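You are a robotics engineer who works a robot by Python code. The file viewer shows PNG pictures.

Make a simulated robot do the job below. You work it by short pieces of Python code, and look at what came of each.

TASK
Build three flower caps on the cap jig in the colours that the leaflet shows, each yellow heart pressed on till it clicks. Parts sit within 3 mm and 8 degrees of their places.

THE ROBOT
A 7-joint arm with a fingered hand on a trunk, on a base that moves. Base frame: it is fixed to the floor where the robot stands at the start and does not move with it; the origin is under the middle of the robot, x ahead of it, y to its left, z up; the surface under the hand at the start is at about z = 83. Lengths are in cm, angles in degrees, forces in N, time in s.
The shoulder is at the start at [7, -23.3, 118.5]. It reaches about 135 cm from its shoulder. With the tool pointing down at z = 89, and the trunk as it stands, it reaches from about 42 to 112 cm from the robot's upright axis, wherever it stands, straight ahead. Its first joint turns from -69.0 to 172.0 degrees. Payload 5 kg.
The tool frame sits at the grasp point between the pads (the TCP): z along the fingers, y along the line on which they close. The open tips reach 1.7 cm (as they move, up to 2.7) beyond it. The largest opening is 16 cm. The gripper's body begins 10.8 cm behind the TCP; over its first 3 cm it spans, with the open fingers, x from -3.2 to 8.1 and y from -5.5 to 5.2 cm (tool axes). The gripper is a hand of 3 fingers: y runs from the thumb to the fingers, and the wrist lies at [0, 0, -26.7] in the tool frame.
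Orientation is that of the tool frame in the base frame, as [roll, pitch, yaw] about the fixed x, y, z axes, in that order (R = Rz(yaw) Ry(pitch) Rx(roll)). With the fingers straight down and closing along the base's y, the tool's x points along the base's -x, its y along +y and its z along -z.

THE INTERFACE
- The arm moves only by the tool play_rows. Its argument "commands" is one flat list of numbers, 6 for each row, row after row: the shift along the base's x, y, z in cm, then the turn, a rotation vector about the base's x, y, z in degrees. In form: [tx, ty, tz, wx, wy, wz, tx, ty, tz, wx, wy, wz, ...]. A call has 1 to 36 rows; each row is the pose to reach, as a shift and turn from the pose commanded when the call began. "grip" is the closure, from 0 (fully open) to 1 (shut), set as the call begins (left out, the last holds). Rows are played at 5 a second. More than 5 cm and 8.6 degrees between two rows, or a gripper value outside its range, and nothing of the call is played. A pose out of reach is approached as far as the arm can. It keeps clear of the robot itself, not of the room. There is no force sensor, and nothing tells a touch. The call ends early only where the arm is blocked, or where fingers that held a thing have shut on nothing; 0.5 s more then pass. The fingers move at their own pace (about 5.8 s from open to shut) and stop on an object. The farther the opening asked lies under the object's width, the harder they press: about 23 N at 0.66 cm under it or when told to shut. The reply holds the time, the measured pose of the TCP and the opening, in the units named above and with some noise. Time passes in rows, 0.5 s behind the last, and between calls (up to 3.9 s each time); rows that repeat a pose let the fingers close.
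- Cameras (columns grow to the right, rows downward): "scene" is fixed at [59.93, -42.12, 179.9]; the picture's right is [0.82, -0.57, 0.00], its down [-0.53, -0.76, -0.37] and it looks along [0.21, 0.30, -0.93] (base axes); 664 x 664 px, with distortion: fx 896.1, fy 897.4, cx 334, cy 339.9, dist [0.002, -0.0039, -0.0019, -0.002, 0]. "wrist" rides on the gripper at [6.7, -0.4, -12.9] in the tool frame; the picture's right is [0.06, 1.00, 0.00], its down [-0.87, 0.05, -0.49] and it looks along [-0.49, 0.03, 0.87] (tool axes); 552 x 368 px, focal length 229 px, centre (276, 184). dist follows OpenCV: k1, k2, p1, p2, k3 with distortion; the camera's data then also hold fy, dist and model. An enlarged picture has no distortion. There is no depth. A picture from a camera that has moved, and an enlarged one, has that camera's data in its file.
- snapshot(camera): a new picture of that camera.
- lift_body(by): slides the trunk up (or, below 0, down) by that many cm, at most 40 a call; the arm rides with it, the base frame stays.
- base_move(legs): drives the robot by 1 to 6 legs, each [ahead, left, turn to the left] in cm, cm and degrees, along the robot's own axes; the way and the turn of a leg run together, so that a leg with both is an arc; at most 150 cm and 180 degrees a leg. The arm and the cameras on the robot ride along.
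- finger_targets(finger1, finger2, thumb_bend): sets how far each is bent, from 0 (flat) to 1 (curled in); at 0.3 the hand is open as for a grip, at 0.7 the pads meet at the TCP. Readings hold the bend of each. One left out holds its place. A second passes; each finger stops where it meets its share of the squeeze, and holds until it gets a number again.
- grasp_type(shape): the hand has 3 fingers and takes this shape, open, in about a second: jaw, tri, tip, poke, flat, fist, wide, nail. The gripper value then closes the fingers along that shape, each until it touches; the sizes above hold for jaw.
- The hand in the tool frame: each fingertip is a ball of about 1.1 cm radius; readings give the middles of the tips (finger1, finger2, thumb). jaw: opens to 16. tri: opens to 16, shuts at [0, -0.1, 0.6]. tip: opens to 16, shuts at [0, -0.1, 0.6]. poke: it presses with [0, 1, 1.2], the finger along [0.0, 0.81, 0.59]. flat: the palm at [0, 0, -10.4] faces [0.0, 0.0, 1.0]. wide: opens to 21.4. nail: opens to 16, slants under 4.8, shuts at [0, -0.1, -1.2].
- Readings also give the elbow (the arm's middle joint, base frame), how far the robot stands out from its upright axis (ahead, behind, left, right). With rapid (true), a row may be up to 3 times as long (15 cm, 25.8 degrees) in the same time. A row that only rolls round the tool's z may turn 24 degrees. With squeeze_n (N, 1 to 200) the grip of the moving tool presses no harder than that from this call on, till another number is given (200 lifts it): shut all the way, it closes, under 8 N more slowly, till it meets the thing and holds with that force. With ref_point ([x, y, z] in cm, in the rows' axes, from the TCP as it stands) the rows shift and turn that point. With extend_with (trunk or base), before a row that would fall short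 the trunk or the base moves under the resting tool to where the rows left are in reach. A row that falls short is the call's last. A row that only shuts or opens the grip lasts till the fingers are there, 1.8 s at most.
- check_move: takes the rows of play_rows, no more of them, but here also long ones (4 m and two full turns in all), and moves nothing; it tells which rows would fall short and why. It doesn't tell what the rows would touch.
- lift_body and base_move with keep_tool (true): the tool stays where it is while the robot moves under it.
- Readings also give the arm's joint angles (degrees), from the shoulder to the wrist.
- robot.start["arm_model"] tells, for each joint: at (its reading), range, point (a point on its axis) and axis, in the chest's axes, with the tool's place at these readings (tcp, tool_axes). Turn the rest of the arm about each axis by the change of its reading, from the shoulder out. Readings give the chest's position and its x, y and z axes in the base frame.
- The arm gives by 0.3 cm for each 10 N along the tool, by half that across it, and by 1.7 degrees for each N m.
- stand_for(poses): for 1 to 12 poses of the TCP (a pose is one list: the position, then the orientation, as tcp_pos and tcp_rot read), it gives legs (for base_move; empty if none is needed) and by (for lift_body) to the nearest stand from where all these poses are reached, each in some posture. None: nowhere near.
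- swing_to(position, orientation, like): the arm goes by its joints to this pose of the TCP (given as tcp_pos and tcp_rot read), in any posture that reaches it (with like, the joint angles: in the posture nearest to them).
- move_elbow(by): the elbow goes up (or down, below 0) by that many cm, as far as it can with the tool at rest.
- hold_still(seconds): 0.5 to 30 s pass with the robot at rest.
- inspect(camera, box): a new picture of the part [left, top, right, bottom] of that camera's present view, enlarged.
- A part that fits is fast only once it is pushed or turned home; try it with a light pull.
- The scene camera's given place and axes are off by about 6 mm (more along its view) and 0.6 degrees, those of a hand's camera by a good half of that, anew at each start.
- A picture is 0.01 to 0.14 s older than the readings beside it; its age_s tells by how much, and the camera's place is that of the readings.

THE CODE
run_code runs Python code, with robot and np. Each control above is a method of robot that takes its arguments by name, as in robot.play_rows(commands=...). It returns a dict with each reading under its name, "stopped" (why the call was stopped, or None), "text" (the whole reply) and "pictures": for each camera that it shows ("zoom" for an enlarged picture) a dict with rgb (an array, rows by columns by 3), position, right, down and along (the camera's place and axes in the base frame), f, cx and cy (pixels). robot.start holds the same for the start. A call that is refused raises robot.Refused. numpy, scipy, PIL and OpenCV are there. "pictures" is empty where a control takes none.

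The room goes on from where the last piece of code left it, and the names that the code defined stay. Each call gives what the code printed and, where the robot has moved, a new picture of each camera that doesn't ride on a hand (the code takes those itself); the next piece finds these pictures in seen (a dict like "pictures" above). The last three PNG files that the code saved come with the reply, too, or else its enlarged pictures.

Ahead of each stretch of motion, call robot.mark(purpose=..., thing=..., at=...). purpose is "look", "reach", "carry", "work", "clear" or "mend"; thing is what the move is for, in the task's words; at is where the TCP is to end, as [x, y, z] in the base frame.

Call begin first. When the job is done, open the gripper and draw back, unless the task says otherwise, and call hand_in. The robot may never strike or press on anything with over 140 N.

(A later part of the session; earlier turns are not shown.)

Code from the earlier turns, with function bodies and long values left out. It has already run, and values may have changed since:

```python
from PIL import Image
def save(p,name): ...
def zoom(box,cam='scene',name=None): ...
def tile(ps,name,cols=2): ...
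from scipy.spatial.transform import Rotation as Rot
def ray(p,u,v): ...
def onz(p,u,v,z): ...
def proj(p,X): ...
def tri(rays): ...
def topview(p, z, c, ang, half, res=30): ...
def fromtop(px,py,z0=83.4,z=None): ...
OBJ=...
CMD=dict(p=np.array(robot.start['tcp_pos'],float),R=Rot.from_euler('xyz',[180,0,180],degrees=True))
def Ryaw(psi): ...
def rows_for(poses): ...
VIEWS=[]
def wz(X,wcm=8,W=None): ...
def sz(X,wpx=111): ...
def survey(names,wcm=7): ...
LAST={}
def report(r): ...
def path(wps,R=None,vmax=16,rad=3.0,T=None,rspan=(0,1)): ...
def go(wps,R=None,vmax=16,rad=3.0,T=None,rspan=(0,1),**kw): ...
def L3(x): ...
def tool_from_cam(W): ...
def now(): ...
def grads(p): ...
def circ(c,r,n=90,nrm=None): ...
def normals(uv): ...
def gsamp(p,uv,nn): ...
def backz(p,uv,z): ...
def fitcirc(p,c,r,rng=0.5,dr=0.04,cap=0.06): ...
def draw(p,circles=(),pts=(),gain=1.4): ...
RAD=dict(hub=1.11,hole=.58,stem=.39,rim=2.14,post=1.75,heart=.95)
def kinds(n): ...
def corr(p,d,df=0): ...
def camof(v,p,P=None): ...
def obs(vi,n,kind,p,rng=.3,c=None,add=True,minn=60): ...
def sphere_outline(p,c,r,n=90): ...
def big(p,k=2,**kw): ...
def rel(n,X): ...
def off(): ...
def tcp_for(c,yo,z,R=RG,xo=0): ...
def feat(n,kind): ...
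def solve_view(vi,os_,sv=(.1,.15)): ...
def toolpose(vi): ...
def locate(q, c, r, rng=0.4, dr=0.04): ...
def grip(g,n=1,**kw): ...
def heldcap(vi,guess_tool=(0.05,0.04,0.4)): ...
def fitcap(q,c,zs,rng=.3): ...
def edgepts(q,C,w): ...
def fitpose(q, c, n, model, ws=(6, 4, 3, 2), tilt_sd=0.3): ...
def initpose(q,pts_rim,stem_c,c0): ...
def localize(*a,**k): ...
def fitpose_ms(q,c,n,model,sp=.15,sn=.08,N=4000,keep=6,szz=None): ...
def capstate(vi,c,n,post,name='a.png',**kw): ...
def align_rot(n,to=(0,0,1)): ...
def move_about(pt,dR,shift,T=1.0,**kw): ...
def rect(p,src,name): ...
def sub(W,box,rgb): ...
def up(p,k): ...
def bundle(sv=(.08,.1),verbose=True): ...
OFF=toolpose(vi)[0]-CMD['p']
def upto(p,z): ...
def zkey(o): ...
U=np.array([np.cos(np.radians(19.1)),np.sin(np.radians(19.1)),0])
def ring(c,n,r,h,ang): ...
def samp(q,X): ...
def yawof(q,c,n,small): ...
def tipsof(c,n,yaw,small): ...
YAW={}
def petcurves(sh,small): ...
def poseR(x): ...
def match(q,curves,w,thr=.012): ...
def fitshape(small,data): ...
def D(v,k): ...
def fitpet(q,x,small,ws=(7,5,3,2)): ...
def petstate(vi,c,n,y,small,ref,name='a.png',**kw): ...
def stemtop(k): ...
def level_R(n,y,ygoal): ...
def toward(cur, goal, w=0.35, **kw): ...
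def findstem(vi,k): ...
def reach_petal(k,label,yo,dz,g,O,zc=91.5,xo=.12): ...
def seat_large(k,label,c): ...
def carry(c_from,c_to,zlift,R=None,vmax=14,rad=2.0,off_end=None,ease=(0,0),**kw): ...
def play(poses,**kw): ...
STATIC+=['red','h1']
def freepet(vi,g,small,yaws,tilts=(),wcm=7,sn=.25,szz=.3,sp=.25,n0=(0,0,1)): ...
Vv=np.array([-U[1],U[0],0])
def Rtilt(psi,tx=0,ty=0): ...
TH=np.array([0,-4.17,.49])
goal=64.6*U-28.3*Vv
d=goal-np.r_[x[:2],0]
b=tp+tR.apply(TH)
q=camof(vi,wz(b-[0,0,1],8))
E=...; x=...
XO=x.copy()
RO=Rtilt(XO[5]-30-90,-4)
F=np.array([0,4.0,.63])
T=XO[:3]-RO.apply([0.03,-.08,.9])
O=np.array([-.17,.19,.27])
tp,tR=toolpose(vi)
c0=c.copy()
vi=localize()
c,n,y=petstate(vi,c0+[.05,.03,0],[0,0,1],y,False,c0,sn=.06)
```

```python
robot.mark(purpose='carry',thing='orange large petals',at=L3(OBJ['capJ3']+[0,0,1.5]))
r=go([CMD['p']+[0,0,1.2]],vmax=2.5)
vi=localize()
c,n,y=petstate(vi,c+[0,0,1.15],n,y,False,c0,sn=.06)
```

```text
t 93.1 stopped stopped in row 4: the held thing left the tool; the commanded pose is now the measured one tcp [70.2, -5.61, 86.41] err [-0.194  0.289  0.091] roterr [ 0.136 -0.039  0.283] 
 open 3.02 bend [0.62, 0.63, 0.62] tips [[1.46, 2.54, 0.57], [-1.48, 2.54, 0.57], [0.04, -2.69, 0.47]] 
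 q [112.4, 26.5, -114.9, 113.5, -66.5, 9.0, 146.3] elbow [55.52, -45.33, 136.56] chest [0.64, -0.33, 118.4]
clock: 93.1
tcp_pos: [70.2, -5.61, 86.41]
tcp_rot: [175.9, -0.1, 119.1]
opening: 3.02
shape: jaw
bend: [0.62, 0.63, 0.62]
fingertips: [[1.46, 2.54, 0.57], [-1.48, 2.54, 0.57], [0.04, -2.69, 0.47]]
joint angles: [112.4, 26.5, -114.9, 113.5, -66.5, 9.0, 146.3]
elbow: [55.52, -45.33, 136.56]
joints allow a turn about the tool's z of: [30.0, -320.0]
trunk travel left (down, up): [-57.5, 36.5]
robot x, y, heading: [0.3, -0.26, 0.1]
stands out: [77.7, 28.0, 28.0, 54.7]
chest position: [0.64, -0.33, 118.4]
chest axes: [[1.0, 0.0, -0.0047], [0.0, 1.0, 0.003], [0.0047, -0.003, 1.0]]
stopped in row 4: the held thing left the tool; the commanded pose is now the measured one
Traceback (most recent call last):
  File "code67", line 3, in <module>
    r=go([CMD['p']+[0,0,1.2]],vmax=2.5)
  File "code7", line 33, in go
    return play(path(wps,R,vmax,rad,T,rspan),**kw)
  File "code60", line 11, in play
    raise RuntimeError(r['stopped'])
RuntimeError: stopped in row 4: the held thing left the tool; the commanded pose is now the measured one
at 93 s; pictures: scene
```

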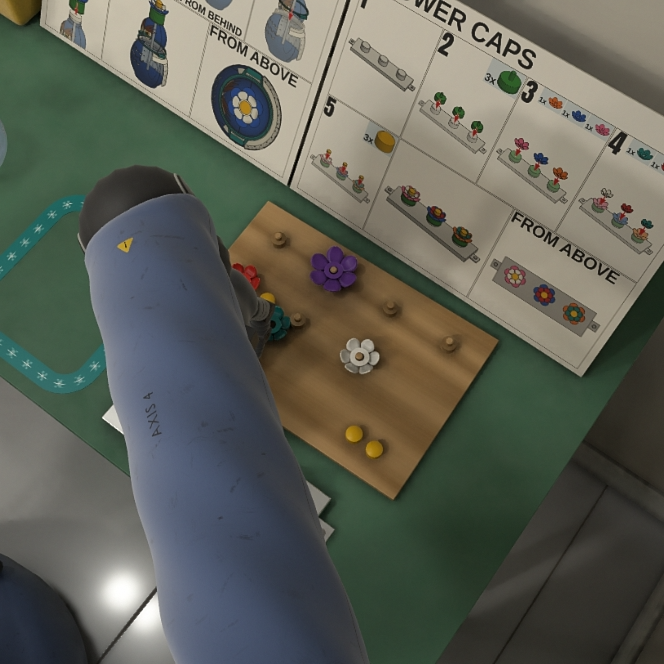

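```python
vi=localize()
tile([big(wz(c0,9),gain=1.5),big(VIEWS[vi]['W'],gain=1.)],'a.png',1)
```

```text
view 52 d [ 0.056 -0.082 -0.114  0.045 -0.02   0.008] [('white', 'hub', 0.4), ('h2', 'heart', 0.3), ('h3', 'heart', 0.4), ('capJ1', 'stem', 0.2), ('red', 'hub', 0.2)]
 tool [70.2   -5.669 86.473] OFF [-0.154  0.271  0.317] rot [ 0.032  0.036 -0.014]
at 93 s; pictures: a.png
```

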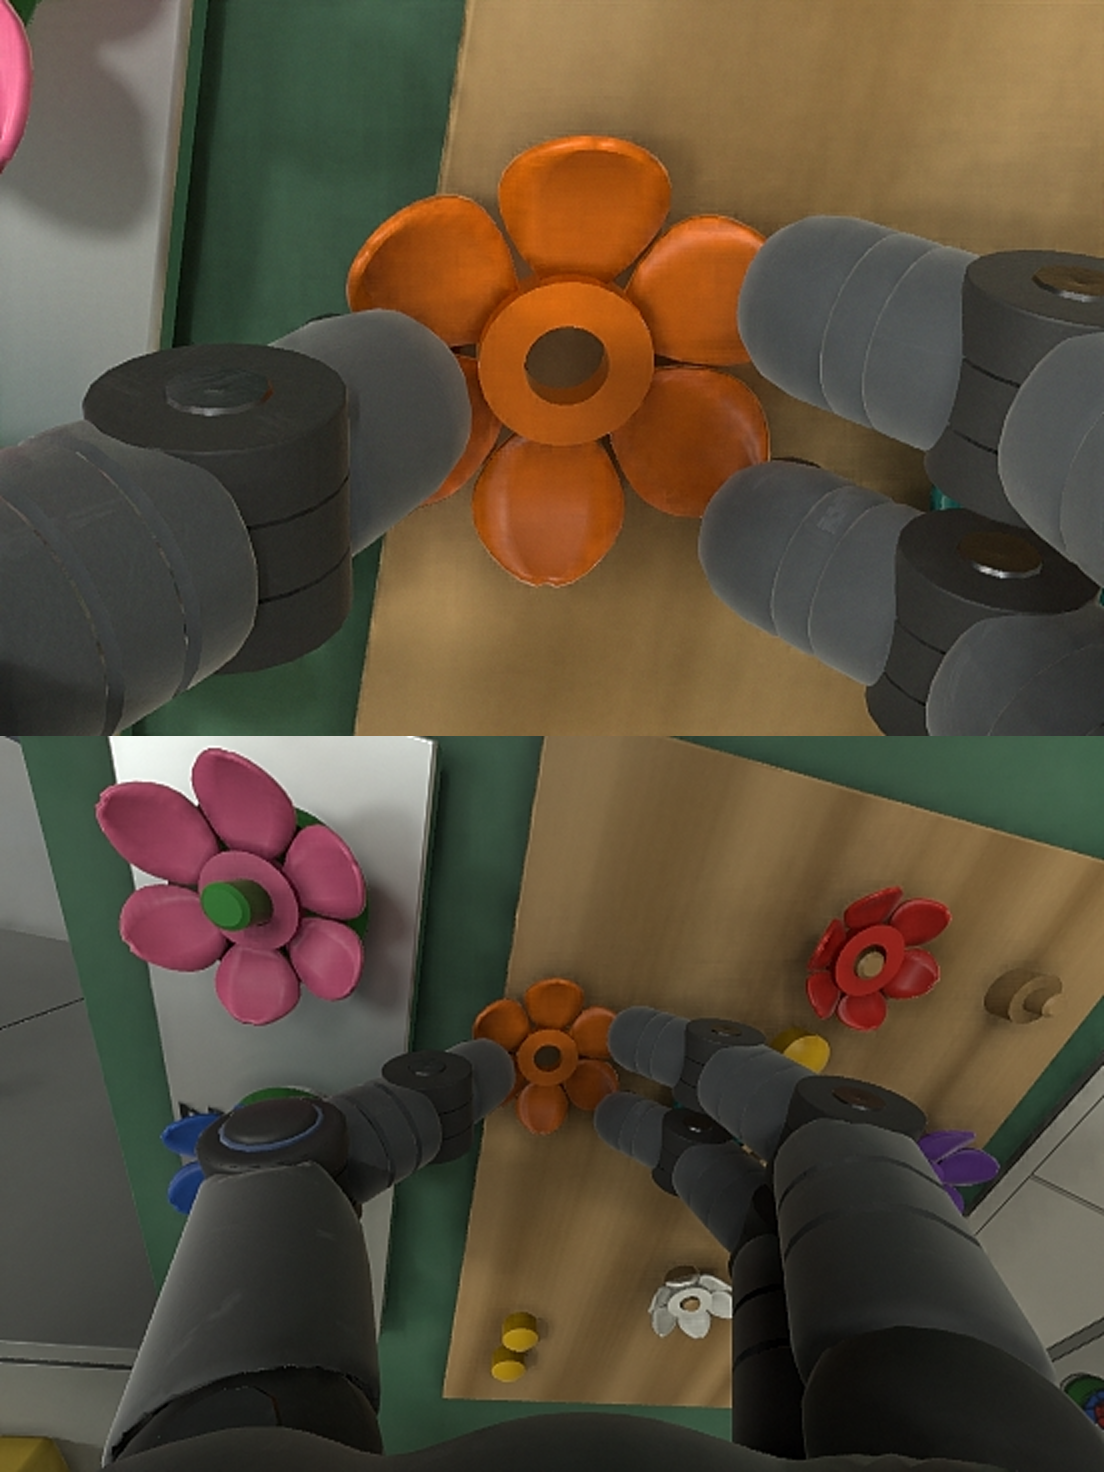

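```python
c,n,y=petstate(vi,c0,[0,0,1],59,False,c0);XO=np.r_[c[:2],84.34,0,0,y]
RO=Ryaw(XO[5]-120)
robot.mark(purpose='mend',thing='orange large petals',at=L3([XO[0],XO[1],85.0]))
r=go([np.array([XO[0],XO[1],91.8])-OFF],RO,vmax=10)
r=robot.grasp_type(shape='nail');report(r)
r=go([CMD['p']+[0,0,-1.2]],T=3.4,grip=.62,squeeze_n=200)
vi=localize()
tp,tR=toolpose(vi);TW=tp+tR.apply(np.array(LAST['fingertips']))
q=up(camof(vi,VIEWS[vi]['W']),2);q2=up(camof(vi,wz(tp,10)),2)
tile([draw(q,gain=1.),draw(q2,[sphere_outline(q2,t,r_) for t,r_ in zip(TW,(1.08,1.08,1.2))],gain=1.6)],'a.png',1)
```

```text
hub-ref [-0.04   0.052 -0.031] axis [0.022 0.03  0.999] 2.14 260 yaw 56.5 in tool [ 0.046 -0.382  2.092] [ 0.019  0.107 -0.994]
t 94.5 stopped None tcp [69.95, -5.69, 91.65] err [-0.178  0.314  0.167] roterr [0.313 0.045 0.139] 
 open 0.0 bend [0.71, 0.71, 0.71] tips [[1.49, 0.79, 0.57], [-1.54, 0.69, 0.49], [0.04, -0.77, 0.39]] 
 q [115.7, 25.3, -113.2, 111.0, -70.8, 17.3, 147.5] elbow [54.69, -44.15, 139.85] chest [0.64, -0.33, 118.38]
t 95.4 stopped None tcp [69.93, -5.68, 91.66] err [-0.198  0.324  0.177] roterr [0.313 0.045 0.139] 
 open 15.98 bend [0.33, 0.32, 0.32] tips [[1.55, 8.38, 0.97], [-1.49, 8.64, 0.81], [-0.04, -8.78, 0.63]] 
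 q [115.7, 25.2, -113.2, 111.0, -70.9, 17.3, 147.5] elbow [54.55, -44.23, 139.85] chest [0.63, -0.32, 118.38]
t 100.7 stopped None tcp [70.07, -5.73, 90.57] err [-0.058  0.274  0.287] roterr [0.268 0.134 0.139] 
 open 5.98 bend [0.57, 0.56, 0.44] tips [[1.57, 4.05, -0.18], [-1.52, 4.14, -0.22], [0.0, -4.23, -0.29]] 
 q [114.9, 25.1, -113.4, 110.9, -70.6, 16.4, 147.5] elbow [55.15, -43.95, 139.09] chest [0.64, -0.32, 118.38]
view 53 d [ 0.077  0.177 -0.096  0.282 -0.23  -0.061] [('white', 'hub', 0.3), ('h2', 'heart', 0.9), ('h3', 'heart', 1.0), ('capJ1', 'stem', 0.5), ('capJ3', 'stem', 1.0), ('capJ3', 'rim', 0.8), ('red', 'hub', 0.3)]
 tool [70.1   -5.645 90.627] OFF [-0.028  0.359  0.344] rot [0.126 0.198 0.01 ]
at 101 s; pictures: scene, a.png
```

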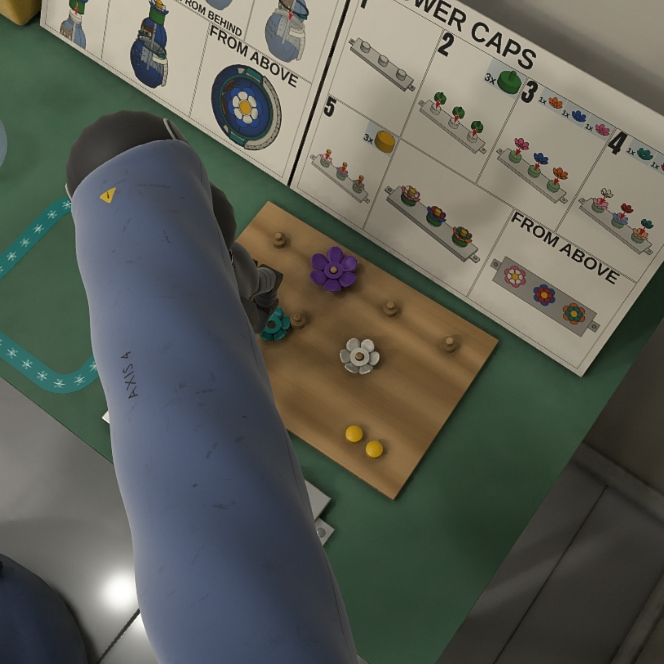

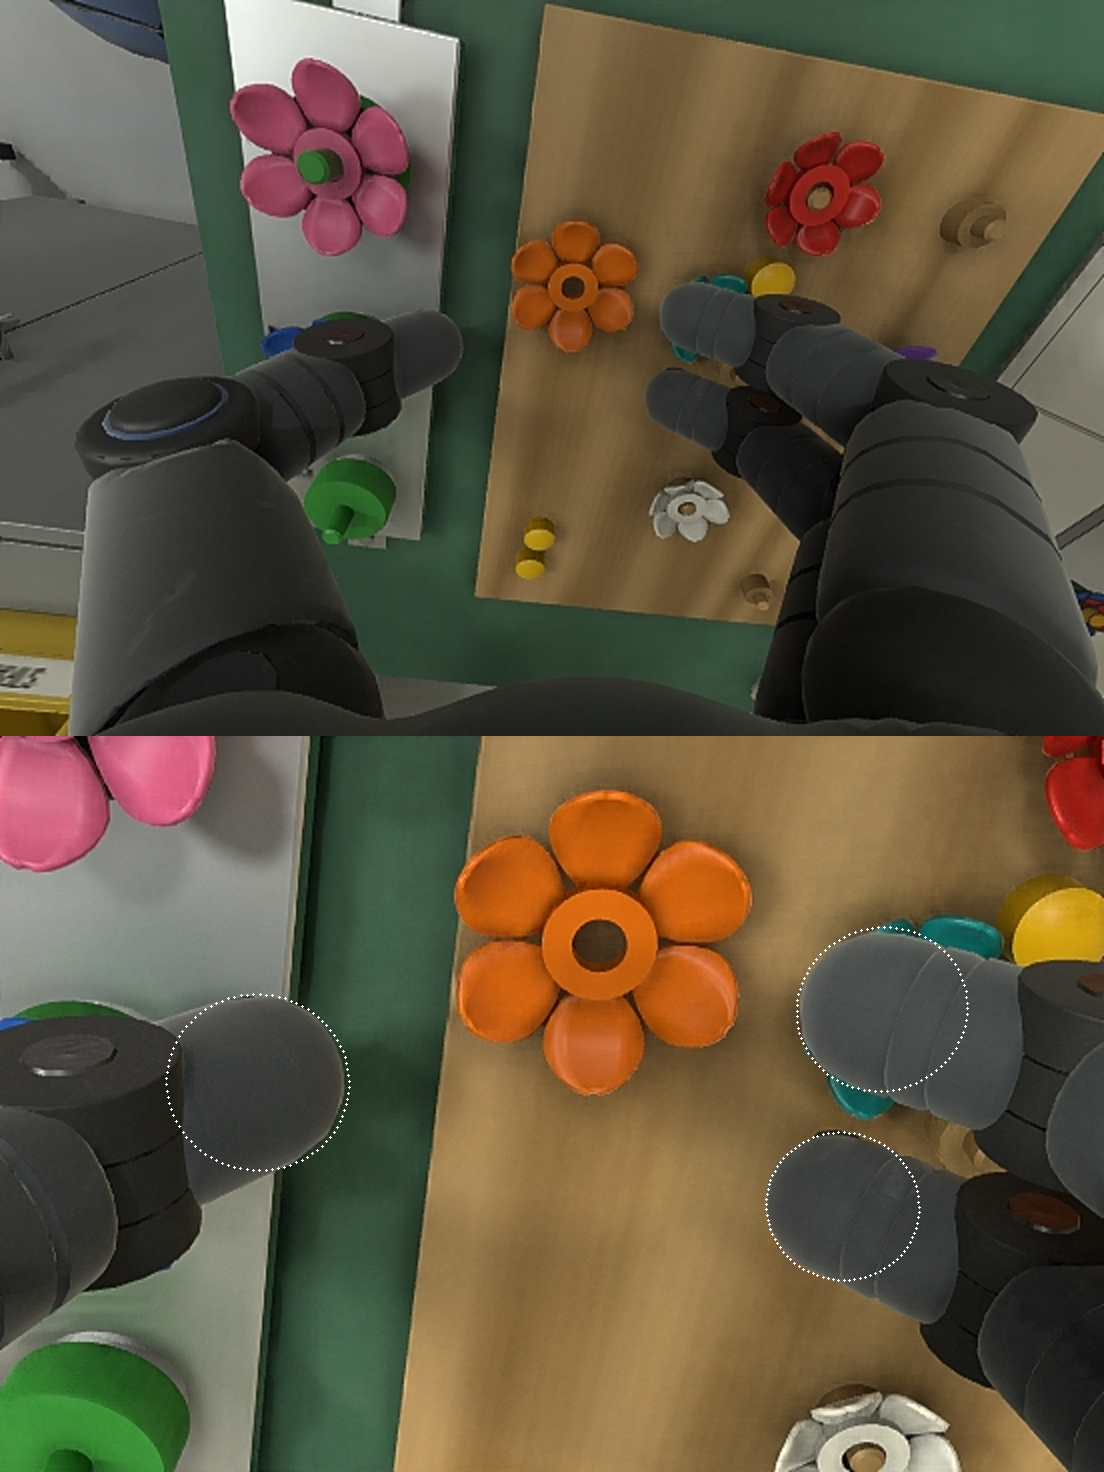

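```python
STATIC.remove('capJ3');vi=localize();STATIC.append('capJ3')
for k in (1,3): 
    q=camof(vi,wz(stemtop(k),3));f=fitcirc(q,stemtop(k),RAD['stem'],.2,.02);print('stem',k,f['c']-stemtop(k),f['r'],f['n'])
Wc=camof(vi,VIEWS[vi]['W'])
g=onz(Wc,547/2,5/2,83.88);print(g)
def edgeline(vi,A,B,w=8):
    out=[]
    for t in np.linspace(0.1,.9,3):
        M=A+(B-A)*t;p=wz(M,4)
        if p is None: continue
        q=camof(vi,p);d=(B-A)/np.linalg.norm(B-A);C=M+np.outer(np.linspace(-.7,.7,15),d)
        E,N,ok=match(q,[C],w);out+=list(backz(q,E[ok],A[2]))
    return np.array(out)
En=edgeline(vi,g,onz(Wc,520/2,215/2,83.88));El=edgeline(vi,g,onz(Wc,900/2,73/2,83.88))
pn=np.polyfit(En@Vv,En@U,1);pl=np.polyfit(El@U,El@Vv,1);print(pn,pl)
vc=np.polyval(pl,62);uc=np.polyval(pn,vc);vc=np.polyval(pl,uc);COR=uc*U+vc*Vv;print('corner',uc,vc,COR)
XO,i1=freepet(vi,XO[:3],False,(53,58),[(0,0)],sn=.03,sp=.15,szz=.05)
q=camof(vi,wz(XO[:3],3));f=fitcirc(q,np.r_[XO[:2],84.34],RAD['hub'],.2,.02);print(f['c'],f['r']);XO[:3]=f['c']
print(XO[:3]@U,XO[:3]@Vv)
Image.fromarray(topview(camof(1,VIEWS[1]['W']),83.1,COR[:2],19.1,(12,10),35)).save('a.png')
save(zoom([235,280,335,380]),'b.png')
```

```text
view 54 d [ 0.03   0.162 -0.072  0.249 -0.094 -0.033] [('white', 'hub', 0.4), ('h2', 'heart', 0.4), ('h3', 'heart', 0.8), ('capJ1', 'stem', 0.3), ('red', 'hub', 0.3)]
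 tool [70.092 -5.656 90.603] OFF [-0.036  0.347  0.32 ] rot [0.163 0.067 0.052]
stem 1 [ 0.001 -0.     0.   ] 0.3816380088665142 109
stem 3 [0.035 0.043 0.   ] 0.38082227273656694 109
[64.688  2.795 83.88 ]
[-0.039 61.24 ] [  0.039 -20.911]
corner 61.957879978730034 -18.490207607292593 [64.597  2.801  0.   ]
[70.187 -5.405 83.79   0.095 -0.28  53.915] 125 tilt 16.5 dir -71
[70.396 -5.281 84.34 ] 1.0585207059349186
64.79263083907 -28.025553360223498
at 101 s; pictures: a.png, b.png
```

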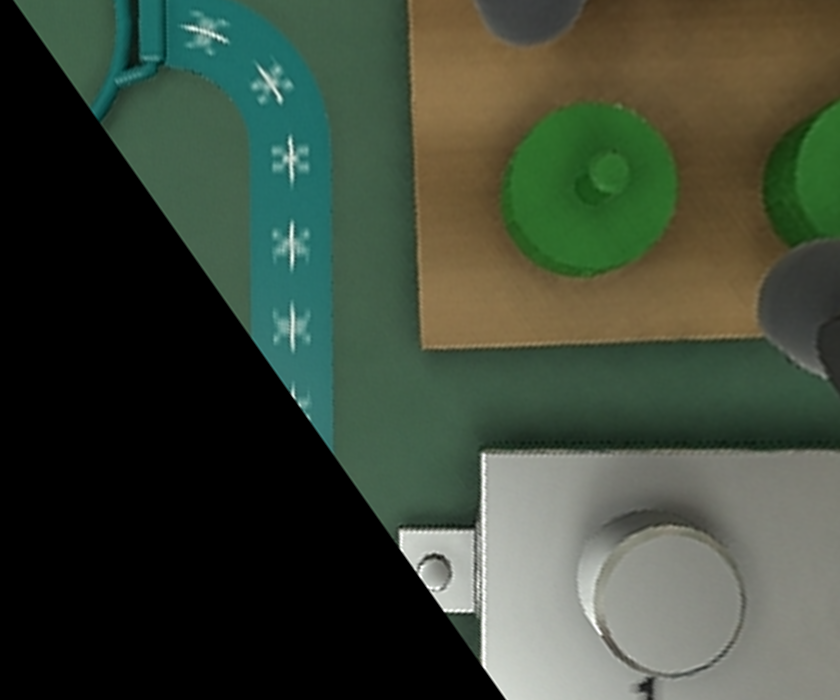

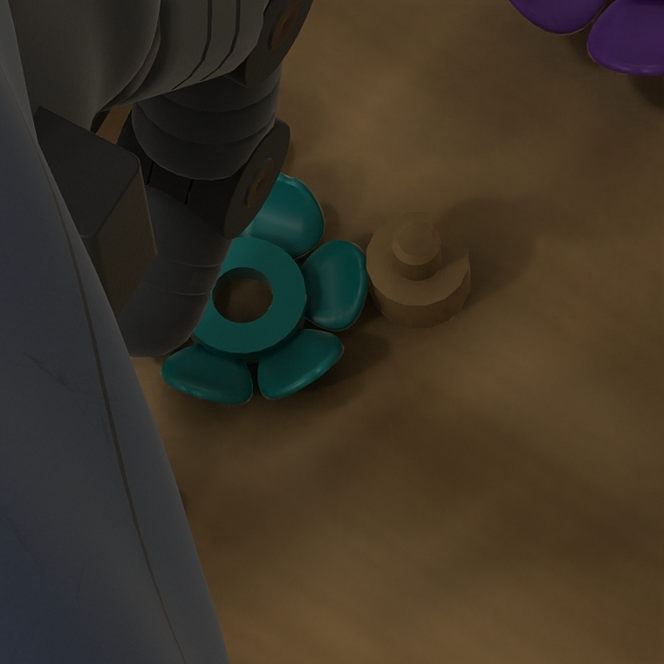

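```python
XO,i1=freepet(vi,onz(Wc,573/2,288/2,84.34),False,(50,56,62),[(0,0)],sn=.03,sp=.1,szz=.05)
q=camof(vi,wz(XO[:3],3));f=fitcirc(q,np.r_[XO[:2],84.34],RAD['hub'],.2,.02);print(f['c'],f['r'],f['n']);XO[:3]=f['c']
assert f['n']>100
robot.mark(purpose='mend',thing='orange large petals',at=L3(XO[:3]+[0,3.9,2]))
r=robot.grasp_type(shape='jaw');report(r)
PSI0=XO[5]+30-90
RD=Rtilt(PSI0,-4);TH=np.array([0,-3.9,.49])
ball=XO[:3]+[0,0,1.05]
T=ball+[0,0,.3]-RD.apply(TH);O=np.array([-.12,.28,.3])
P=path([CMD['p']+[0,2.5,1.0],T-O+[0,0,3],T-O],RD,T=4.2,rad=1.5,rspan=(.1,.75))
print(robot.check_move(commands=rows_for(P))['text'])
r=play(P,grip=.66)
vi=localize();tp,tR=toolpose(vi);print('thumb',tp+tR.apply(TH)-ball)
q=camof(vi,wz(XO[:3],8))
tile([big(q,circles=[sphere_outline(q,tp+tR.apply(TH),1.2)],gain=1.5),big(VIEWS[vi]['W'],gain=1.)],'a.png',1)
```

```text
[70.736 -5.365 84.314 -0.003 -0.006 58.751] 323 tilt 0.4 dir -114
[70.734 -5.359 84.34 ] 1.1093822808987697 111
t 101.6 stopped None tcp [70.09, -5.77, 90.53] err [-0.038  0.234  0.247] roterr [0.313 0.045 0.139] 
 open 15.85 bend [0.31, 0.31, 0.32] tips [[1.54, 8.74, 0.68], [-1.52, 8.77, 0.75], [0.01, -9.06, 0.65]] 
 q [114.9, 25.2, -113.4, 110.9, -70.6, 16.4, 147.5] elbow [54.9, -43.99, 139.53] chest [0.64, -0.32, 118.38]
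every row is in reach
fingertips at the last pose, as now bent (base frame): [[69.5, 7.3, 86.3], [72.5, 7.3, 86.3], [70.6, -10.5, 85.2]]
t 108.0 stopped None tcp [70.63, -1.43, 86.37] err [-0.308  0.354  0.219] roterr [-0.1    0.002  0.149] 
 open 5.39 bend [0.57, 0.57, 0.56] tips [[1.57, 3.75, 0.63], [-1.46, 3.69, 0.56], [-0.01, -3.97, 0.5]] 
 q [114.6, 21.7, -118.6, 109.6, -60.8, 15.4, 87.7] elbow [56.41, -41.2, 139.22] chest [0.58, -0.28, 118.39]
view 55 d [ 0.051  0.143  0.004  0.098 -0.052  0.045] [('purple', 'hub', 0.3), ('h2', 'heart', 0.3), ('red', 'hub', 0.4)]
 tool [70.792 -1.382 86.456] OFF [-0.146  0.402  0.305] rot [-0.005  0.124  0.046]
thumb [-0.024  0.122  0.306]
at 108 s; pictures: scene, a.png
```

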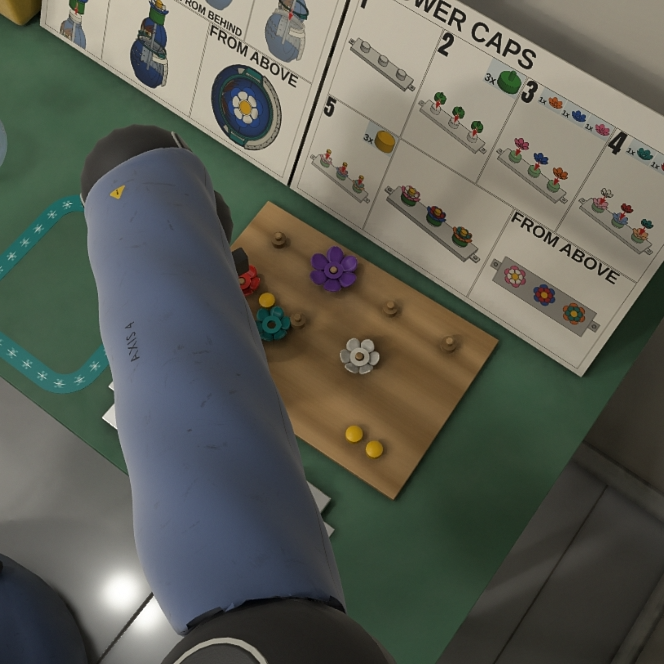

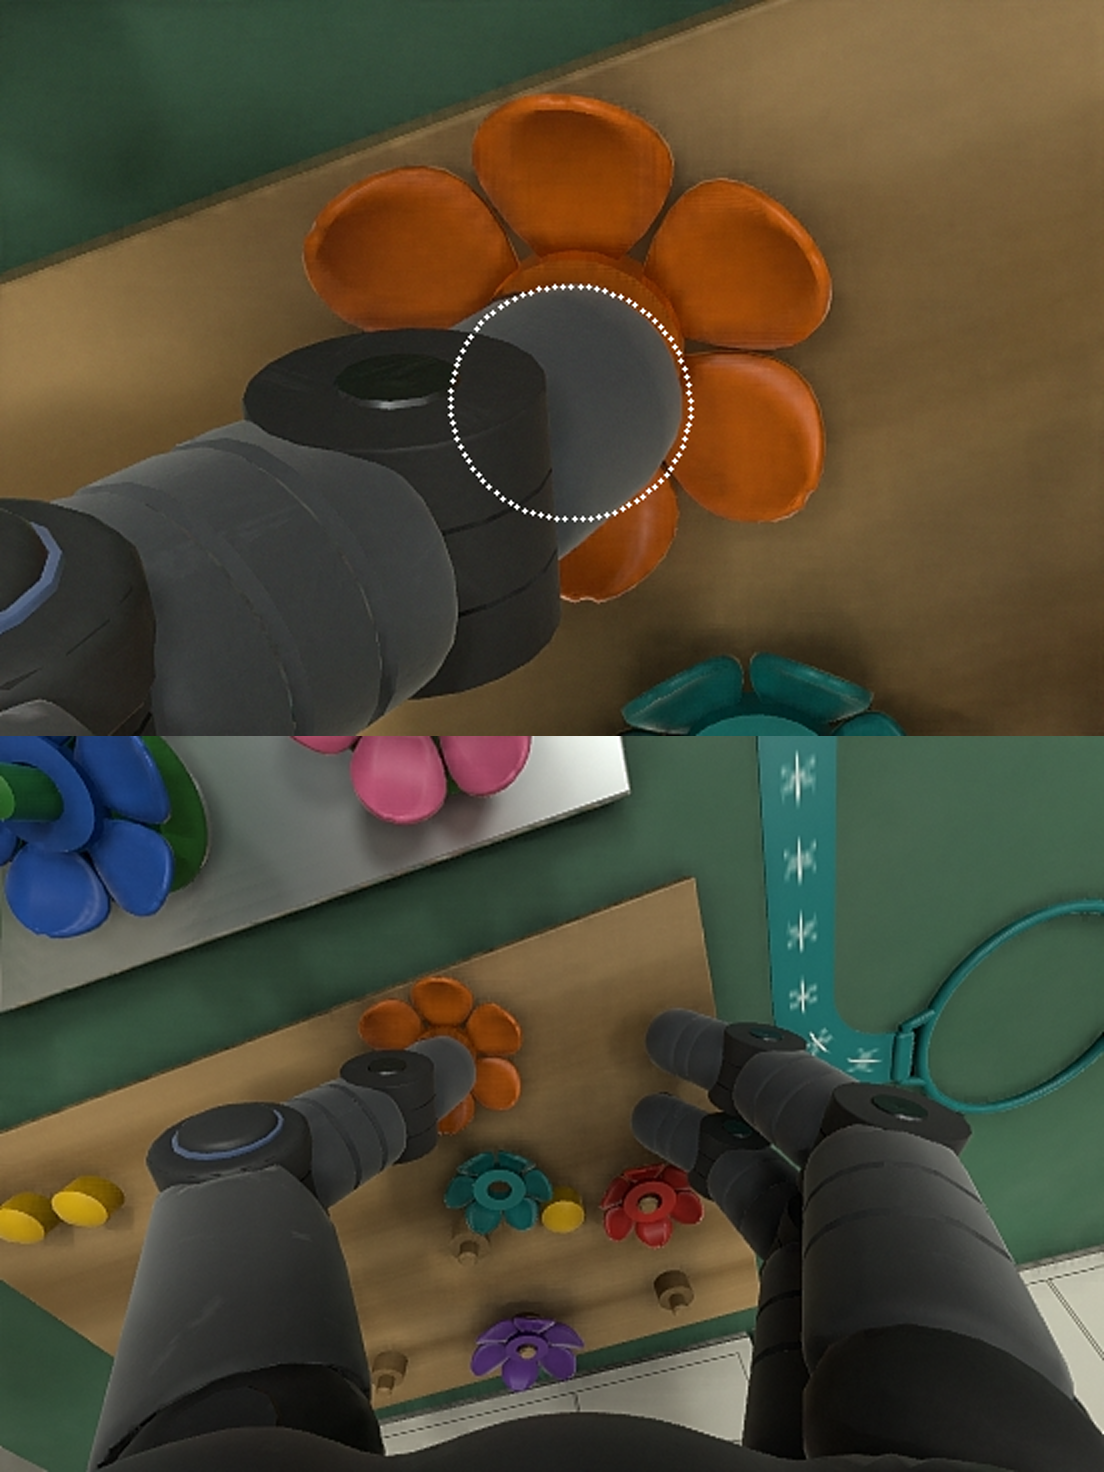

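```python
Ub=np.array([np.cos(np.radians(21.35)),np.sin(np.radians(21.35)),0]);Vb=np.array([-Ub[1],Ub[0],0])
Wc=camof(vi,VIEWS[vi]['W'])
print('corner check',onz(Wc,695/2,(879-736)/2,83.88))
XT,i2=freepet(vi,onz(Wc,499/2,(1190-736)/2,84.34),True,(10,20,30,40,50,60),[(0,0)],wcm=5,sn=.03,sp=.1,szz=.05)
p=camof('s',sz(OBJ['h1']));f=fitcirc(p,OBJ['h1'],RAD['heart'],.4,.02);print('h1',f['c']-OBJ['h1'],f['n']);OBJ['h1']=f['c']
f=fitcirc(p,np.r_[XT[:2],84.34],RAD['hub'],.3,.02);print('teal',f['c'],f['n']);OBJ['teal']=f['c'];STATIC+=['h1','teal'];YAW['teal']=XT[5]%60
def atcorner(dn,dl): return COR+dn*Ub-dl*Vb+[0,0,84.34]
def drag(d,dpsi,vmax=4,pre=None):
    P=[];p0=CMD['p'].copy();R0_=CMD['R']
    if pre is not None:
        P=[(p0+np.array(pre)*k,R0_) for k in (.45,.85,1)];p0=p0+pre
    N=max(3,int(np.ceil(1.5*np.linalg.norm(d)/vmax*5)));t=np.arange(1,N+1)/N
    for k in 3*t*t-2*t**3:
        Rk=Rot.from_euler('z',dpsi*k,degrees=True)*R0_;P.append((p0+R0_.apply(TH)+np.array(d)*k-Rk.apply(TH),Rk))
    return play(P)
def underthumb(goal,yaws,small):
    vi=localize();tp,tR=toolpose(vi);b=tp+tR.apply(TH)
    q=camof(vi,wz(b-[0,0,1],6.5 if small else 8))
    x,E=max([fitpet(q,np.r_[goal[0]+dx,goal[1]+dy,84.34,0,0,yy],small,(12,9,7,5,3,2)) for yy in yaws for dx in (0,.3) for dy in(0,-.3)],key=lambda r:len(r[1]))
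    print('thumb',b,'part',x,len(E),'near',(x[:3]-COR)@Ub,'left',-(x[:3]-COR)@Vb,'thumb near',(b-COR)@Ub,-(b-COR)@Vb)
    tile([draw(q,pts=E,gain=1.5),VIEWS[vi]['W']],'a.png');return vi,x
g1=atcorner(1.0,3.0)
r=drag(g1-XO[:3],-6,pre=[0,-.03,-.42])
vi,x=underthumb(g1,(47,53,59),False)
```

```text
corner check [64.69   2.835 83.88 ]
[76.87  -3.459 84.382 -0.007  0.008 34.516] 297 tilt 0.6 dir 132
h1 [0.069 0.098 0.   ] 118
teal [76.829 -3.448 84.34 ] 120
t 111.9 stopped None tcp [67.16, 4.18, 86.46] err [-0.068  0.293  0.729] roterr [-0.509 -0.037  0.149] 
 open 5.1 bend [0.57, 0.57, 0.58] tips [[1.57, 3.75, 0.63], [-1.46, 3.69, 0.56], [-0.05, -3.71, 0.47]] 
 q [113.4, 17.2, -115.3, 111.5, -61.8, 13.5, 100.3] elbow [57.75, -36.59, 138.84] chest [0.5, -0.29, 118.47]
 drop teal hub 3.4
view 56 d [ 0.06   0.006  0.056  0.017 -0.042  0.121] [('purple', 'hub', 0.3), ('h2', 'heart', 0.6), ('capJ1', 'stem', 0.4), ('red', 'hub', 0.8), ('h1', 'heart', 1.0)]
 tool [67.26   4.258 86.413] OFF [0.033 0.371 0.682] rot [-0.353  0.024  0.192]
thumb [66.786  0.426 85.676] part [67.173 -0.04  84.342 -0.008  0.01  54.97 ] 160 near 1.3646253361990652 left 3.5845288982041823 thumb near 1.1735683952417328 3.00934442652549
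at 112 s; pictures: scene, a.png
```

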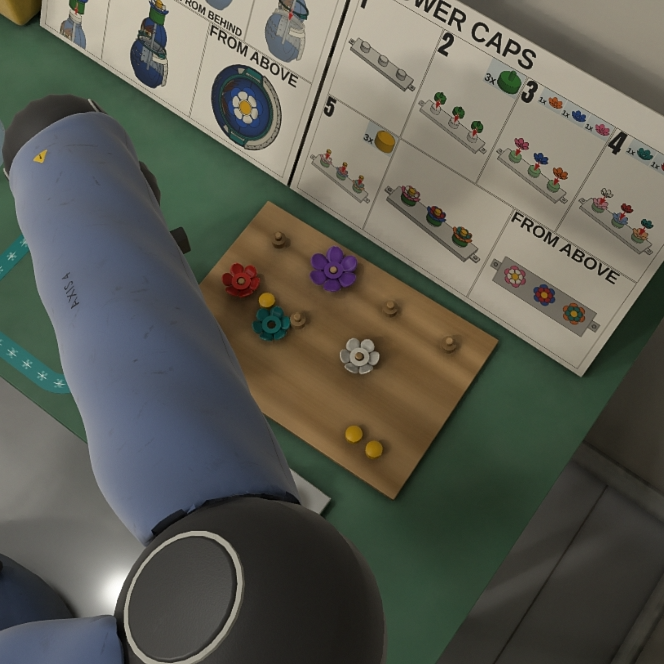

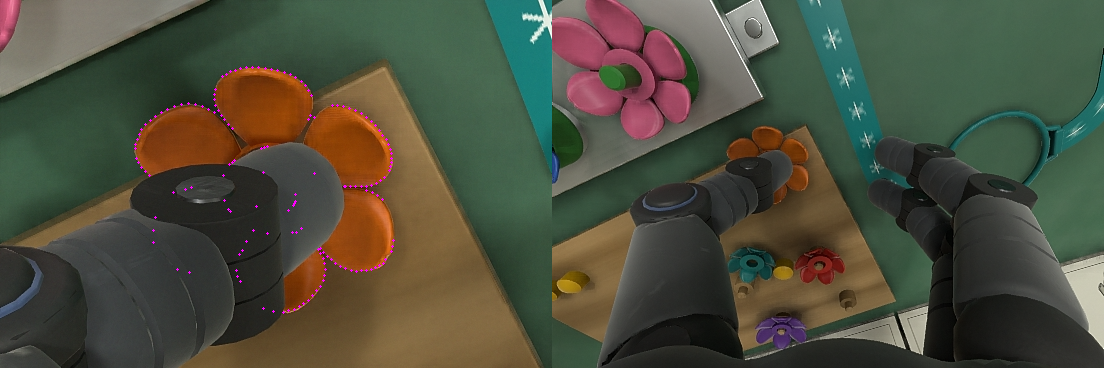

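```python
STATIC.remove('teal')
g1=atcorner(.68,1.15)
r=drag(g1-np.r_[x[:2],84.34]+[0,0,.15],-4,vmax=2.5)
vi,x=underthumb(g1,(46,52,58),False)
```

```text
t 113.9 stopped None tcp [65.85, 6.02, 86.44] err [-0.119  0.158  0.559] roterr [-0.373  0.176  0.05 ] 
 open 5.42 bend [0.57, 0.57, 0.56] tips [[1.57, 3.75, 0.63], [-1.46, 3.69, 0.56], [-0.03, -3.88, 0.52]] 
 q [113.1, 15.6, -114.3, 112.3, -61.9, 12.9, 106.9] elbow [58.23, -35.25, 138.68] chest [0.52, -0.27, 118.46]
view 57 d [ 0.047 -0.082  0.008  0.072 -0.063 -0.008] [('purple', 'hub', 0.3), ('h2', 'heart', 0.6), ('capJ1', 'stem', 0.4), ('red', 'hub', 0.7), ('h1', 'heart', 1.0)]
 tool [65.931  6.164 86.388] OFF [-0.038  0.303  0.507] rot [-0.31   0.06  -0.005]
thumb [65.178  2.378 85.649] part [65.475  1.702 84.387 -0.025 -0.012 51.152] 188 near 0.41742788657503055 left 1.3439720875454133 thumb near 0.3864106813982541 0.6054148281910132
at 114 s; pictures: scene, a.png
```

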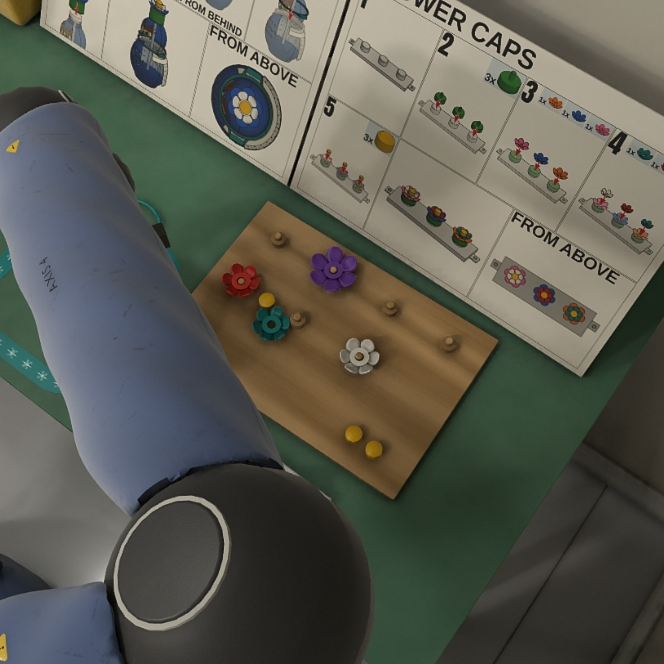

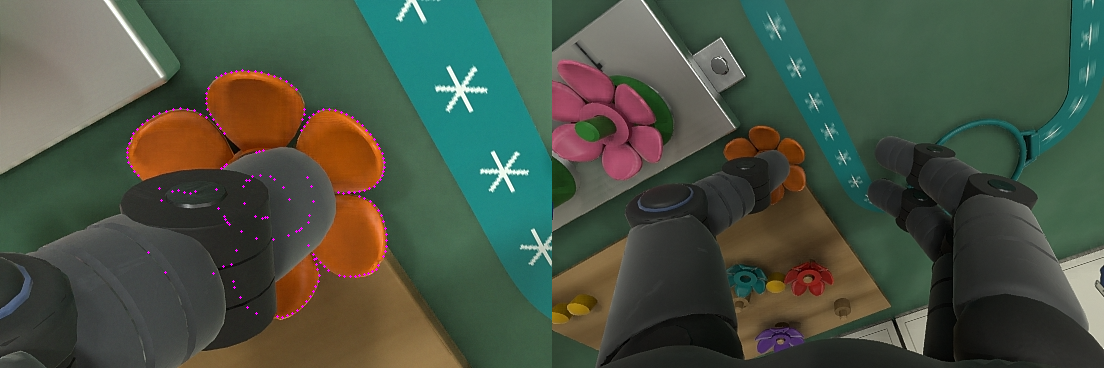

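```python
XO=x.copy();XO[2]=84.34
RO=Ryaw(XO[5]+30-90)
T=tcp_for(XO[:3],-.12,84.34+2.7,RO,xo=.05);O=np.array([-.17,.25,.3])
s=.17*Ub+.15*Vb
first=[(CMD['p']+s*.5+[0,0,.15],CMD['R']),(CMD['p']+s+[0,0,.4],CMD['R'])]
p0=CMD['p'].copy();CMD['p']=first[-1][0]
P=path([upto(CMD['p'],87.4),upto(T-O,87.4),T-O],RO,vmax=6,rad=.7,rspan=(.2,.9));CMD['p']=p0
r=play(first+P)
vi=localize()
c,n,y=petstate(vi,XO[:3],[0,0,1],XO[5],False,XO[:3]);print('near',(c-COR)@Ub,'left',-(c-COR)@Vb)
```

```text
t 116.3 stopped None tcp [65.45, 1.73, 87.08] err [-0.263  0.167  0.34 ] roterr [ 0.13   0.182 -0.052] 
 open 5.33 bend [0.57, 0.57, 0.57] tips [[1.57, 3.75, 0.63], [-1.46, 3.69, 0.56], [-0.03, -3.88, 0.52]] 
 q [115.1, 17.3, -116.0, 113.8, -64.1, 14.8, 103.3] elbow [57.34, -36.84, 140.14] chest [0.57, -0.26, 118.38]
view 58 d [-0.032  0.041  0.027 -0.017 -0.107  0.01 ] [('purple', 'hub', 0.4), ('capJ1', 'stem', 0.3), ('capJ2', 'stem', 0.3), ('red', 'hub', 0.6), ('h1', 'heart', 1.1)]
 tool [65.547  1.92  87.125] OFF [-0.166  0.357  0.385] rot [ 0.222  0.169 -0.16 ]
hub-ref [0.01  0.213 0.073] axis [ 0.001 -0.009  1.   ] 0.54 312 yaw 51.8 in tool [ 0.05  -0.024  2.712] [ 0.001 -0.006 -1.   ]
near 0.5045920676054645 left 1.1492285179905688
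at 116 s; pictures: scene, a.png
```

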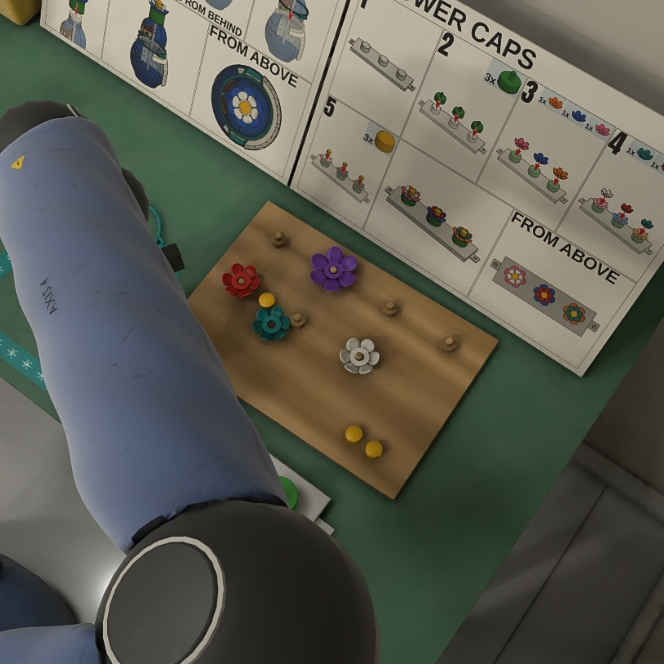

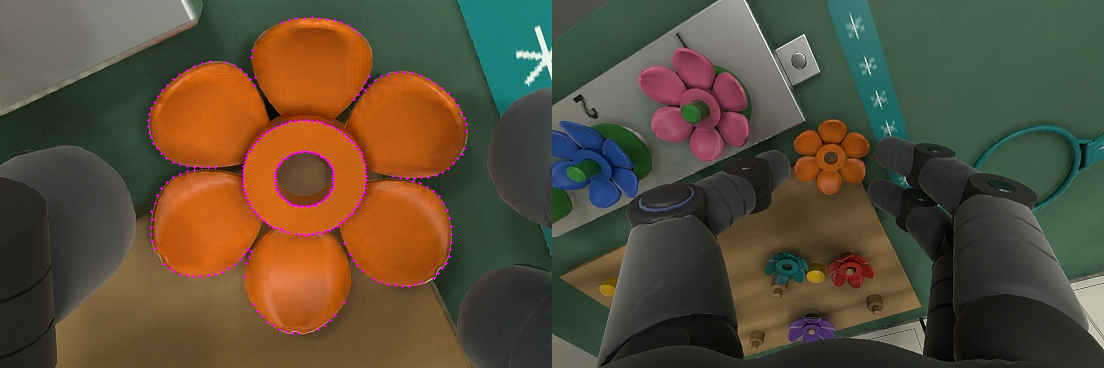

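```python
XO=np.r_[c[:2],84.37,0,0,y]
RO=Rtilt(y+30-90,-1.2)
T=XO[:3]-RO.apply([.05,-.12,.7]);T[2]=85.1
O=np.array([-.17,.3,.33])
robot.mark(purpose='mend',thing='orange large petals',at=L3(T))
r=go([T-O],RO,vmax=3)
vi=localize();tp,tR=toolpose(vi);TW=tp+tR.apply(np.array([[1.5,3.72,.6],[-1.5,3.72,.6],[0,-3.9,.49]]));print('tips',TW,(TW-COR)@Ub,(TW-COR)@Vb)
c,n,y=petstate(vi,XO[:3],[0,0,1],XO[5],False,XO[:3])
```

```text
t 117.8 stopped None tcp [65.5, 1.97, 84.97] err [-0.22   0.258  0.2  ] roterr [-0.198  0.029 -0.254] 
 open 5.33 bend [0.57, 0.57, 0.57] tips [[1.57, 3.75, 0.63], [-1.46, 3.69, 0.56], [-0.03, -3.88, 0.52]] 
 q [113.3, 17.6, -116.4, 114.0, -63.1, 12.3, 102.8] elbow [57.73, -37.11, 138.3] chest [0.58, -0.25, 118.38]
view 59 d [ 0.074 -0.025 -0.019 -0.075  0.015 -0.03 ] [('h3', 'heart', 0.5), ('capJ1', 'stem', 0.4), ('red', 'hub', 0.8), ('h1', 'heart', 1.3)]
 tool [65.601  2.053 84.969] OFF [-0.12   0.341  0.199] rot [-0.084 -0.177 -0.227]
tips [[64.668  5.964 84.438]
 [67.636  5.522 84.448]
 [65.029 -1.794 84.401]] [ 1.218  3.82  -1.271] [ 2.92   1.428 -4.437]
hub-ref [ 0.005 -0.013  0.015] axis [-0.001 -0.008  1.   ] 0.45 315 yaw 51.7 in tool [ 0.088 -0.178  0.58 ] [-0.004  0.012 -1.   ]
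at 118 s; pictures: scene, a.png
```

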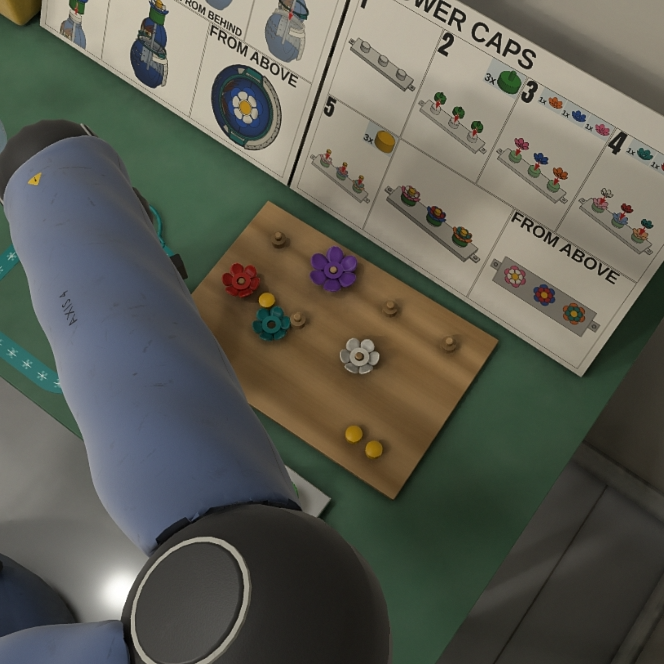

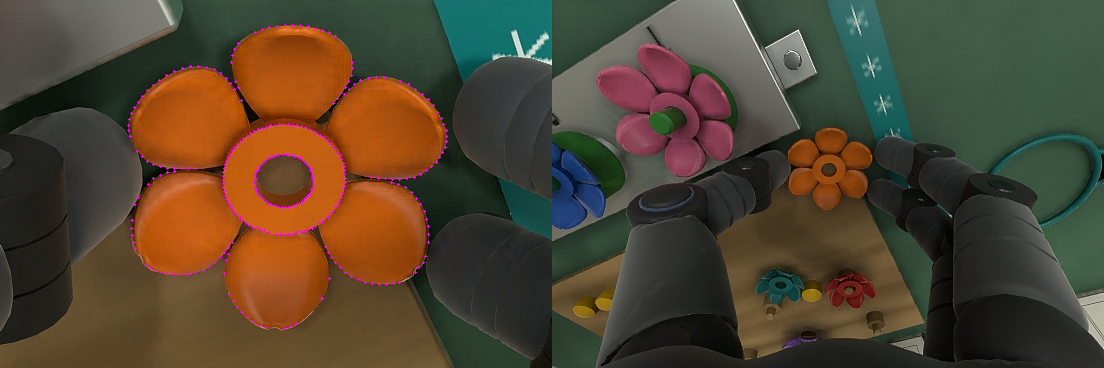

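```python
r=go([CMD['p']-.08*Ub+[0,0,.1]],T=.4)
vi=localize();tp,tR=toolpose(vi);TW=tp+tR.apply(np.array([[1.5,3.72,.6],[-1.5,3.72,.6],[0,-3.9,.49]]));print('tips',TW[:,2],(TW-COR)@Ub,(TW-COR)@Vb)
assert 84.45<TW[0,2]<84.72
r=grip(1,squeeze_n=5)
vi=localize()
c,n,y=petstate(vi,XO[:3],[0,0,1],XO[5],False,XO[:3],sn=.06)
```

```text
t 118.3 stopped None tcp [65.44, 1.92, 85.01] err [-0.206  0.237  0.14 ] roterr [-0.198  0.029 -0.254] 
 open 5.33 bend [0.57, 0.57, 0.57] tips [[1.57, 3.75, 0.63], [-1.46, 3.69, 0.56], [-0.03, -3.88, 0.52]] 
 q [113.4, 17.7, -116.3, 114.0, -63.1, 12.4, 102.8] elbow [57.87, -37.09, 138.55] chest [0.58, -0.26, 118.38]
view 60 d [ 0.106 -0.005 -0.027 -0.08   0.079 -0.047] [('h3', 'heart', 0.5), ('capJ1', 'stem', 0.4), ('red', 'hub', 0.8), ('h1', 'heart', 1.2)]
 tool [65.557  2.039 85.127] OFF [-0.088  0.357  0.257] rot [-0.055 -0.18  -0.227]
tips [84.598 84.608 84.557] [ 1.173  3.775 -1.316] [ 2.923  1.431 -4.434]
t 119.4 stopped None tcp [65.44, 1.92, 85.0] err [-0.206  0.237  0.13 ] roterr [-0.198  0.029 -0.254] 
 open 4.7 bend [0.58, 0.58, 0.58] tips [[1.46, 3.37, 0.55], [-1.48, 3.42, 0.58], [0.01, -3.47, 0.58]] 
 q [113.4, 17.6, -116.3, 114.0, -63.1, 12.4, 102.8] elbow [57.87, -37.09, 138.55] chest [0.58, -0.26, 118.38]
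view 61 d [ 0.101 -0.006 -0.027 -0.083  0.081 -0.046] [('h3', 'heart', 0.5), ('capJ1', 'stem', 0.4), ('red', 'hub', 0.8), ('h1', 'heart', 1.3)]
 tool [65.564  2.034 85.115] OFF [-0.082  0.352  0.245] rot [-0.058 -0.173 -0.23 ]
hub-ref [0.013 0.095 0.065] axis [ 0.    -0.018  1.   ] 1.02 291 yaw 51.1 in tool [ 0.063 -0.048  0.679] [-0.006  0.003 -1.   ]
at 119 s; pictures: scene, a.png
```

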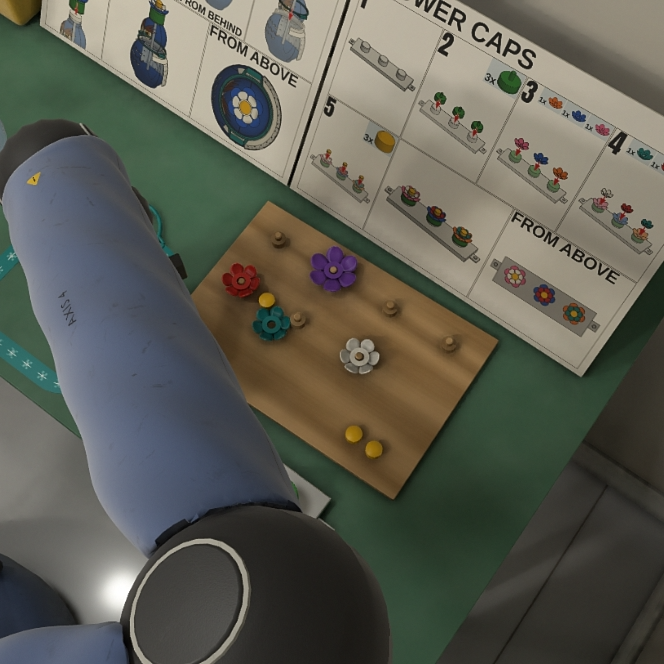

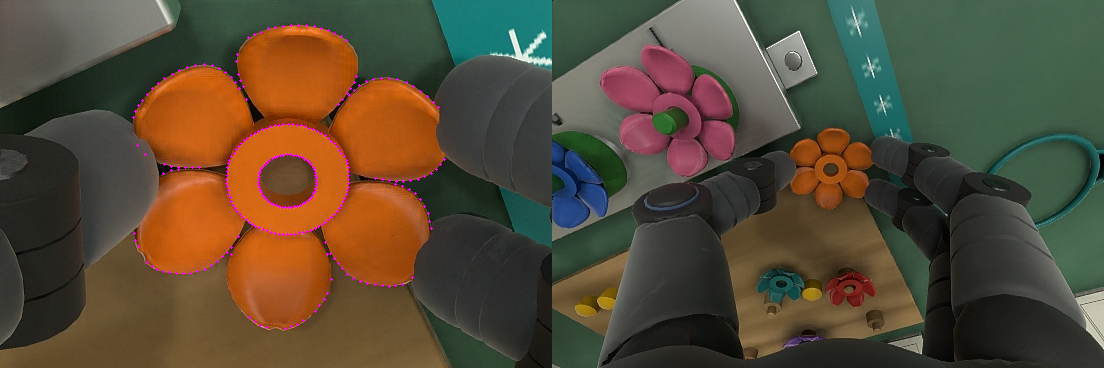

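```python
robot.mark(purpose='carry',thing='orange large petals',at=L3(OBJ['capJ3']+[0,0,1.2]))
r=go([CMD['p']+[0,0,1.6]],vmax=2.5)
vi=localize()
c,n,y=petstate(vi,c+[0,0,1.6],n,y,False,XO[:3],sn=.06)
```

```text
t 120.7 stopped None tcp [65.51, 2.1, 86.64] err [-0.136  0.417  0.17 ] roterr [-0.113 -0.084 -0.254] 
 open 4.71 bend [0.58, 0.58, 0.58] tips [[1.46, 3.37, 0.55], [-1.48, 3.42, 0.58], [0.01, -3.47, 0.58]] 
 q [114.4, 17.9, -115.5, 114.2, -63.8, 13.6, 102.9] elbow [57.5, -37.52, 139.53] chest [0.57, -0.26, 118.37]
view 62 d [ 0.072 -0.055 -0.062  0.094  0.012  0.045] [('purple', 'hub', 0.4), ('h3', 'heart', 0.7), ('capJ1', 'stem', 0.9), ('capJ2', 'stem', 0.5), ('red', 'hub', 0.6), ('h1', 'heart', 1.2)]
 tool [65.542  2.071 86.7  ] OFF [-0.103  0.388  0.23 ] rot [-0.043 -0.088 -0.246]
hub-ref [0.004 0.122 1.621] axis [ 0.003 -0.019  1.   ] 1.1 292 yaw 51.1 in tool [ 0.048 -0.056  0.708] [-0.007  0.002 -1.   ]
at 121 s; pictures: scene, a.png
```

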